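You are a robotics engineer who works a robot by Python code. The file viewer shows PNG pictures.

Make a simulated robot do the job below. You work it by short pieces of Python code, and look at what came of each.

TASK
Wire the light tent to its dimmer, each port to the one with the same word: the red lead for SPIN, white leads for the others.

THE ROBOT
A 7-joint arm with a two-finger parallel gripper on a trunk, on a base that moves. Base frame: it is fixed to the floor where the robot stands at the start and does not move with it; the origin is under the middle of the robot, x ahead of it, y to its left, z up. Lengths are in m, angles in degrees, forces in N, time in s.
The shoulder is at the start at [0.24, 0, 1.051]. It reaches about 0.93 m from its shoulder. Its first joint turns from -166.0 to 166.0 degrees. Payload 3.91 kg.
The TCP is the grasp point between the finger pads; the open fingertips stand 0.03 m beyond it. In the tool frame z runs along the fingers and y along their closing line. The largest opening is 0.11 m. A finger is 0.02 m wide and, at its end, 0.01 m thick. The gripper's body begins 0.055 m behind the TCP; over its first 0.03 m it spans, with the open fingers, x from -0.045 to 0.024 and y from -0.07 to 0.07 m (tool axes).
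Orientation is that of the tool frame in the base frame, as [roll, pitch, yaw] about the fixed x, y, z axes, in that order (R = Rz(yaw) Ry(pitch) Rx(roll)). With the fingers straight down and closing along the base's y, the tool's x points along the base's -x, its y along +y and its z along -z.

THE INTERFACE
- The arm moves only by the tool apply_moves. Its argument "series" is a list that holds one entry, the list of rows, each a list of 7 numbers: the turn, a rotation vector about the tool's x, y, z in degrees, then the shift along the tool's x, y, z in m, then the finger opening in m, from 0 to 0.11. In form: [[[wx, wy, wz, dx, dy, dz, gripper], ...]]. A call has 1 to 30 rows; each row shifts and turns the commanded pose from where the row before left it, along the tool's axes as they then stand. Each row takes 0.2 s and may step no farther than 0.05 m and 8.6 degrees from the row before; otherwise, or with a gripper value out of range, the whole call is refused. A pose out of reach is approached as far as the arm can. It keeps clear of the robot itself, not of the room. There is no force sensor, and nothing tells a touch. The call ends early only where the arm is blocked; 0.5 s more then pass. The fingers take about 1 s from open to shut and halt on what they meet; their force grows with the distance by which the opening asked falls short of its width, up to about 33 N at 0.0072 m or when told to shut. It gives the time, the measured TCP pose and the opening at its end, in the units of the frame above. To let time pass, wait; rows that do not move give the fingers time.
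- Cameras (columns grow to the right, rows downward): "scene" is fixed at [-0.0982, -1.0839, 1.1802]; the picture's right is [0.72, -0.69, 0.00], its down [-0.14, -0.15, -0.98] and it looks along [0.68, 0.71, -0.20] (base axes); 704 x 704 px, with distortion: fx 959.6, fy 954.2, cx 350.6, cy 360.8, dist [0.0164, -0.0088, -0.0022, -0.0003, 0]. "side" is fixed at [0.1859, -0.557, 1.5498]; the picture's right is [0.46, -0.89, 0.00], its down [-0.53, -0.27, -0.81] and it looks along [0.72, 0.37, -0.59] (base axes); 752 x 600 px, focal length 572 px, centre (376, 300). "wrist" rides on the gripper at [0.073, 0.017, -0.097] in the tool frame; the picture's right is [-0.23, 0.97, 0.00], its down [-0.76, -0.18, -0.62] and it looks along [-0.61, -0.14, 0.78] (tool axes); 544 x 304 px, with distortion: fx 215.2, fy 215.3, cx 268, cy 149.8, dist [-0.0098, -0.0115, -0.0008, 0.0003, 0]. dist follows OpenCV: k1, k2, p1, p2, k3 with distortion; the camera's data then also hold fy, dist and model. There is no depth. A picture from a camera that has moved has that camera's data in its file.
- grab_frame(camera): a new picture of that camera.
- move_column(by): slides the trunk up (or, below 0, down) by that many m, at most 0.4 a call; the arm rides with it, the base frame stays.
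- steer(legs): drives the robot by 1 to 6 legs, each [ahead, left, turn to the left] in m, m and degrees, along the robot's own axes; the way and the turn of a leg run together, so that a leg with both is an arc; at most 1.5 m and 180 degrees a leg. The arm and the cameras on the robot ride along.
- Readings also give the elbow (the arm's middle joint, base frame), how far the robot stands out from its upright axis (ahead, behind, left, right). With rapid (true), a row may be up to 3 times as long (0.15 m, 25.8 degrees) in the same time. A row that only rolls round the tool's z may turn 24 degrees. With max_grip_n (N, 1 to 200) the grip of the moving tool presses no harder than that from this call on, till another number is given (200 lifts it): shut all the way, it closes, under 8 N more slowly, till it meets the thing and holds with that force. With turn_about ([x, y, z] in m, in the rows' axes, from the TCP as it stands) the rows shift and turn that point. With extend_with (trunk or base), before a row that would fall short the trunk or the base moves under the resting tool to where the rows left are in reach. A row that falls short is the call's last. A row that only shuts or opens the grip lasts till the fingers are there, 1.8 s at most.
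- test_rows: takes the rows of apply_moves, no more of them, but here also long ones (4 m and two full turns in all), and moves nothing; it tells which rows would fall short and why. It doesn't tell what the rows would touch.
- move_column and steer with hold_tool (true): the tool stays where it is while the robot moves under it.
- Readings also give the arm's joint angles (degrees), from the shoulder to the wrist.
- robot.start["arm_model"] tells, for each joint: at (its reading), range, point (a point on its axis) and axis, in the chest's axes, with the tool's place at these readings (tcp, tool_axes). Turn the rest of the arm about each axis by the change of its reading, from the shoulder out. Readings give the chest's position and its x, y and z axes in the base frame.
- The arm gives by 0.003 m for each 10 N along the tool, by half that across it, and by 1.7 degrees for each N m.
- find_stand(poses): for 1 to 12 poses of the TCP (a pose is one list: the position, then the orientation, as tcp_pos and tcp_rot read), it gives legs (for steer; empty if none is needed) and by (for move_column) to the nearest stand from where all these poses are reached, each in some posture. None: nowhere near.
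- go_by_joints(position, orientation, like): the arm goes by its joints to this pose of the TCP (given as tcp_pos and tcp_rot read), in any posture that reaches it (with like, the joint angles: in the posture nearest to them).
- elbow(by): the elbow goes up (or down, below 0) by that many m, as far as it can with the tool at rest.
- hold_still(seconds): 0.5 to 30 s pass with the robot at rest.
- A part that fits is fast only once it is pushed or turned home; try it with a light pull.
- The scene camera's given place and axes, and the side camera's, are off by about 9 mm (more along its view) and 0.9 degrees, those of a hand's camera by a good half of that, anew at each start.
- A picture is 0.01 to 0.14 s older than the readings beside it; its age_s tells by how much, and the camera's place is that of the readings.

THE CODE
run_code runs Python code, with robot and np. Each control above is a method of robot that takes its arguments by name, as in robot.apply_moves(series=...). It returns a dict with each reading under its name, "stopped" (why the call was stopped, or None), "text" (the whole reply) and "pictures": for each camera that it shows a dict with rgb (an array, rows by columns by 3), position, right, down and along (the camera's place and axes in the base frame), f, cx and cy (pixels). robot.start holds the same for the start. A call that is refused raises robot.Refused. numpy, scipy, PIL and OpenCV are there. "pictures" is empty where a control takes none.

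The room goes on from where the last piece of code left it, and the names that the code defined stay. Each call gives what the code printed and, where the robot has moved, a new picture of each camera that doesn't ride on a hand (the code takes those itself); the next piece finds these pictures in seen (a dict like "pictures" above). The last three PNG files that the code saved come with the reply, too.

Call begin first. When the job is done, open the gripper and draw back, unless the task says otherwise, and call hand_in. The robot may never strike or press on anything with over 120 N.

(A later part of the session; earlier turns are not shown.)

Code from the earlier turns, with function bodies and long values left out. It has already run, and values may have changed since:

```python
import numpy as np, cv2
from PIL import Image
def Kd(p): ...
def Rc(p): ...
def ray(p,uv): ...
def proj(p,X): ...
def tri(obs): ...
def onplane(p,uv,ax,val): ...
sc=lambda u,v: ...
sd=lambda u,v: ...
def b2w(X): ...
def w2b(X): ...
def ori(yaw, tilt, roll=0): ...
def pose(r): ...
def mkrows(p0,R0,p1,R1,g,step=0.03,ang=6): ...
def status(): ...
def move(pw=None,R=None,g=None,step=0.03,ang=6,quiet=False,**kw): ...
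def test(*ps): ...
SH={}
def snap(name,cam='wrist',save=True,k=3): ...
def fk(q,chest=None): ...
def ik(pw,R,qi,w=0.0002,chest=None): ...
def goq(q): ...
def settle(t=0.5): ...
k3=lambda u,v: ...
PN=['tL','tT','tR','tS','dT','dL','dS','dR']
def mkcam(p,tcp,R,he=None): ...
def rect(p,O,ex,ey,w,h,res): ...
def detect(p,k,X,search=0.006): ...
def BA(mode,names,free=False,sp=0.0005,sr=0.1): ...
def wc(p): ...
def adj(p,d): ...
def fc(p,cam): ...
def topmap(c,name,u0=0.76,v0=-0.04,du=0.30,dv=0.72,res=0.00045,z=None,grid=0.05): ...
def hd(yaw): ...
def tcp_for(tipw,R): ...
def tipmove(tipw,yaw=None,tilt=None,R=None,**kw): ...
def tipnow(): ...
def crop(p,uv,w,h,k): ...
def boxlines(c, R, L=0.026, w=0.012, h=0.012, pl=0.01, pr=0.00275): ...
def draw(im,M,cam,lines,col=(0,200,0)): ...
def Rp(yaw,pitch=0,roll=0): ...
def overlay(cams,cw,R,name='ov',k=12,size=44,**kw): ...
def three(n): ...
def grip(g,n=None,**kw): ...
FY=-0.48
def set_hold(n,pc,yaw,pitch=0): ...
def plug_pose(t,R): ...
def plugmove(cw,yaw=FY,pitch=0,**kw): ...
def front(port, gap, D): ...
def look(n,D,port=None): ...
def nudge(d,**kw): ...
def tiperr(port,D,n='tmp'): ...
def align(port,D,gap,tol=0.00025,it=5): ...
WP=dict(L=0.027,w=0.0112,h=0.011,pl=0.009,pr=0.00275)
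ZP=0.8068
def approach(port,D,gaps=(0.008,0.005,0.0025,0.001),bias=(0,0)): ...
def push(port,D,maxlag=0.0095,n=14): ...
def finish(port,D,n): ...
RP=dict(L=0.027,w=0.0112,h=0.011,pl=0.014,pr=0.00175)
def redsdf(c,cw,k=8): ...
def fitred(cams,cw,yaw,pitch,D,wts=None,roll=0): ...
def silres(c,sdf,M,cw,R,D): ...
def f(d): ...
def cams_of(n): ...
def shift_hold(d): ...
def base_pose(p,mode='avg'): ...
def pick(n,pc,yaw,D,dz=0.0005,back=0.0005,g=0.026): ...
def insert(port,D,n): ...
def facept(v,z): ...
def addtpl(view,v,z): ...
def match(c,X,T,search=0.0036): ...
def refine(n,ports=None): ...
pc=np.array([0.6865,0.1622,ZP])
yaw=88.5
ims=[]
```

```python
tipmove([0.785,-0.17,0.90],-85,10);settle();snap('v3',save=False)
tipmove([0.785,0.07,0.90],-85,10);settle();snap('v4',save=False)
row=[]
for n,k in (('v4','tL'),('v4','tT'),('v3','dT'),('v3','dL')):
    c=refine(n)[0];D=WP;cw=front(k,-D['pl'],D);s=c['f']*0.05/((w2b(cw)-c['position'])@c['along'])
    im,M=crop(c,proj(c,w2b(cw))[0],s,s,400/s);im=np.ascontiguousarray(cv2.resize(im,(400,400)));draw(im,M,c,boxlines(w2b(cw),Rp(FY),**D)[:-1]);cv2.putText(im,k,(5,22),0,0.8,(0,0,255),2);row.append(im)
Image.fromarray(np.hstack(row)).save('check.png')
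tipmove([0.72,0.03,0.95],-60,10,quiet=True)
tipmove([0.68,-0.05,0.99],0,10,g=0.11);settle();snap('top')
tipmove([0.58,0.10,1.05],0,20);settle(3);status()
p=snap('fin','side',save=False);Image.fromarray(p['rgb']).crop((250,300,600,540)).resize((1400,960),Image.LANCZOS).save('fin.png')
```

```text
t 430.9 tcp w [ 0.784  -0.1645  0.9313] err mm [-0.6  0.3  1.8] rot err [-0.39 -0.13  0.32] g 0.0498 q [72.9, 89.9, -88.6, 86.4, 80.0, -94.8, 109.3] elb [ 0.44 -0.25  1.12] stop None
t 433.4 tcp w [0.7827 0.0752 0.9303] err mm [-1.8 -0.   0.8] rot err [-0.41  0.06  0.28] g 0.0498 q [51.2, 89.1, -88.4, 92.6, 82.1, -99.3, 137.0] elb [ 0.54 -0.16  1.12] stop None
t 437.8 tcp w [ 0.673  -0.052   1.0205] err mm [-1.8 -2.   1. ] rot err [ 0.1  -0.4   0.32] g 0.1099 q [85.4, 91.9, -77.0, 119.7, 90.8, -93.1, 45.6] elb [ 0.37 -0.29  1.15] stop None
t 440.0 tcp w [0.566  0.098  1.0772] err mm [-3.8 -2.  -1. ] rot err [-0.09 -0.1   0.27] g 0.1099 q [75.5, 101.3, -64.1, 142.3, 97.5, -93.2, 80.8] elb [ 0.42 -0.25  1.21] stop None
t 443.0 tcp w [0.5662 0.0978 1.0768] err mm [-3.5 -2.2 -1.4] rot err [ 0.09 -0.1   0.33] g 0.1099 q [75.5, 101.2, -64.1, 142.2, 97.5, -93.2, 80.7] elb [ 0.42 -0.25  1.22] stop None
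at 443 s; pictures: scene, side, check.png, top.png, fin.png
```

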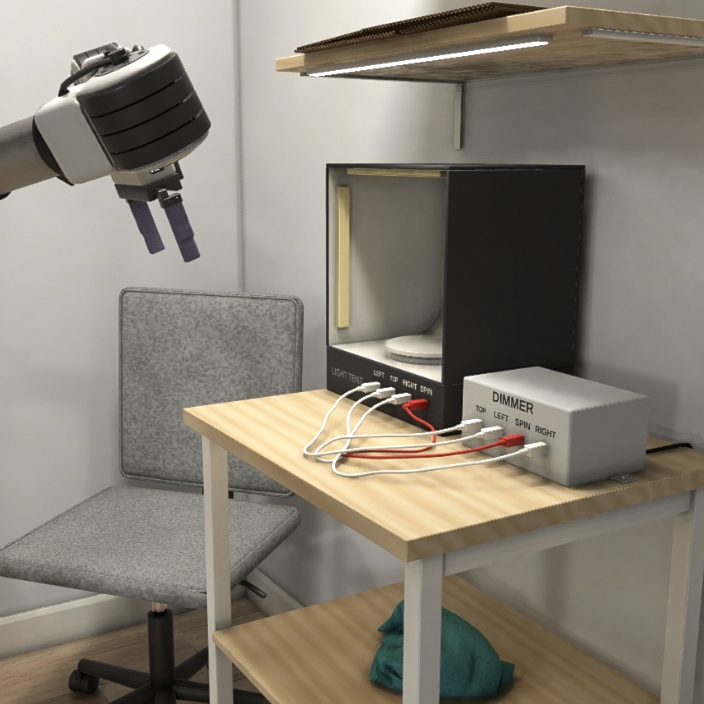

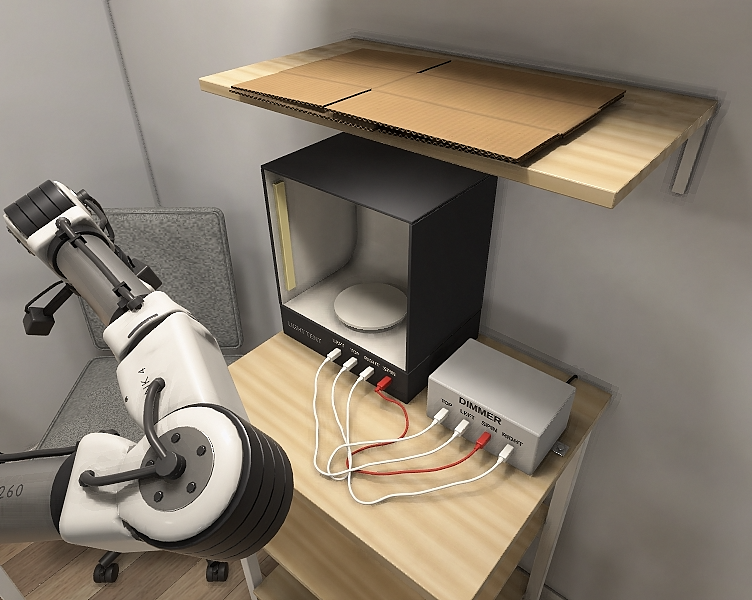

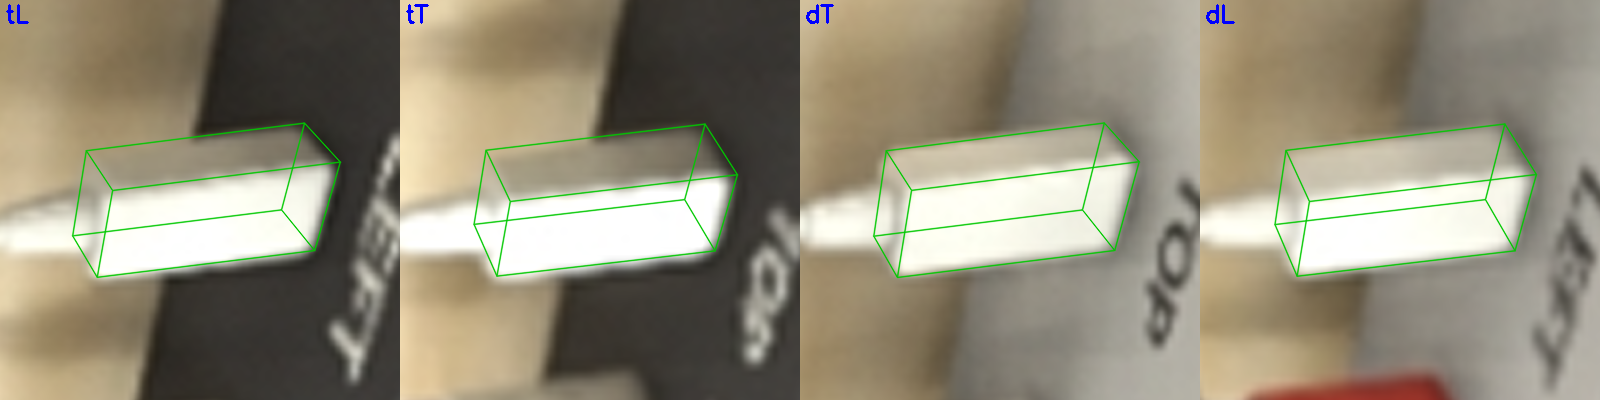

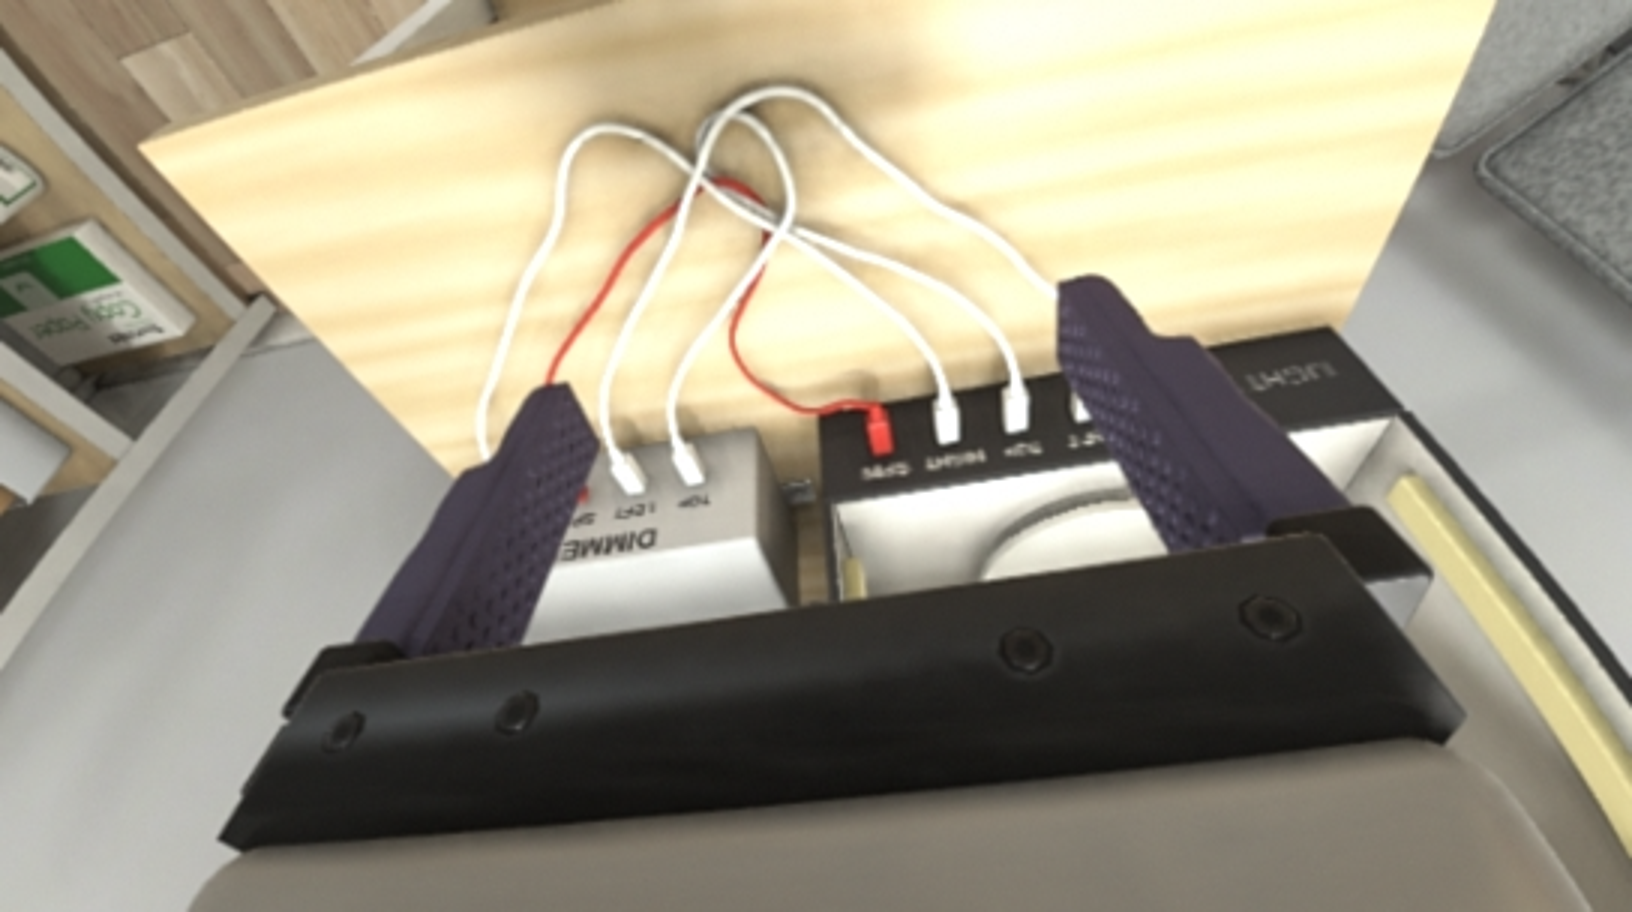

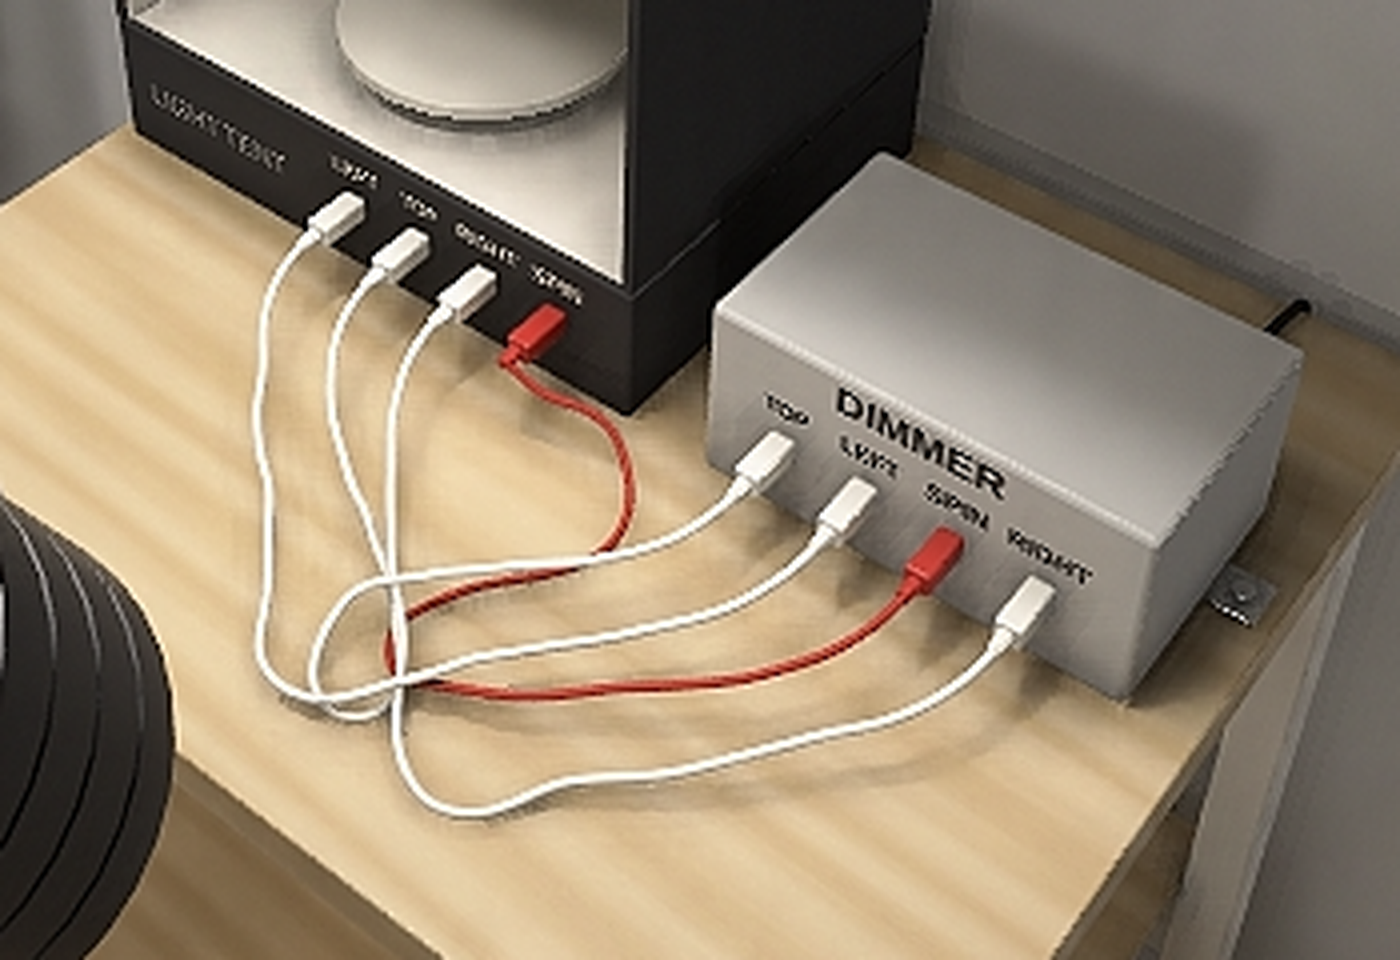

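Request:
hand_in()

```text
Handed in.
```

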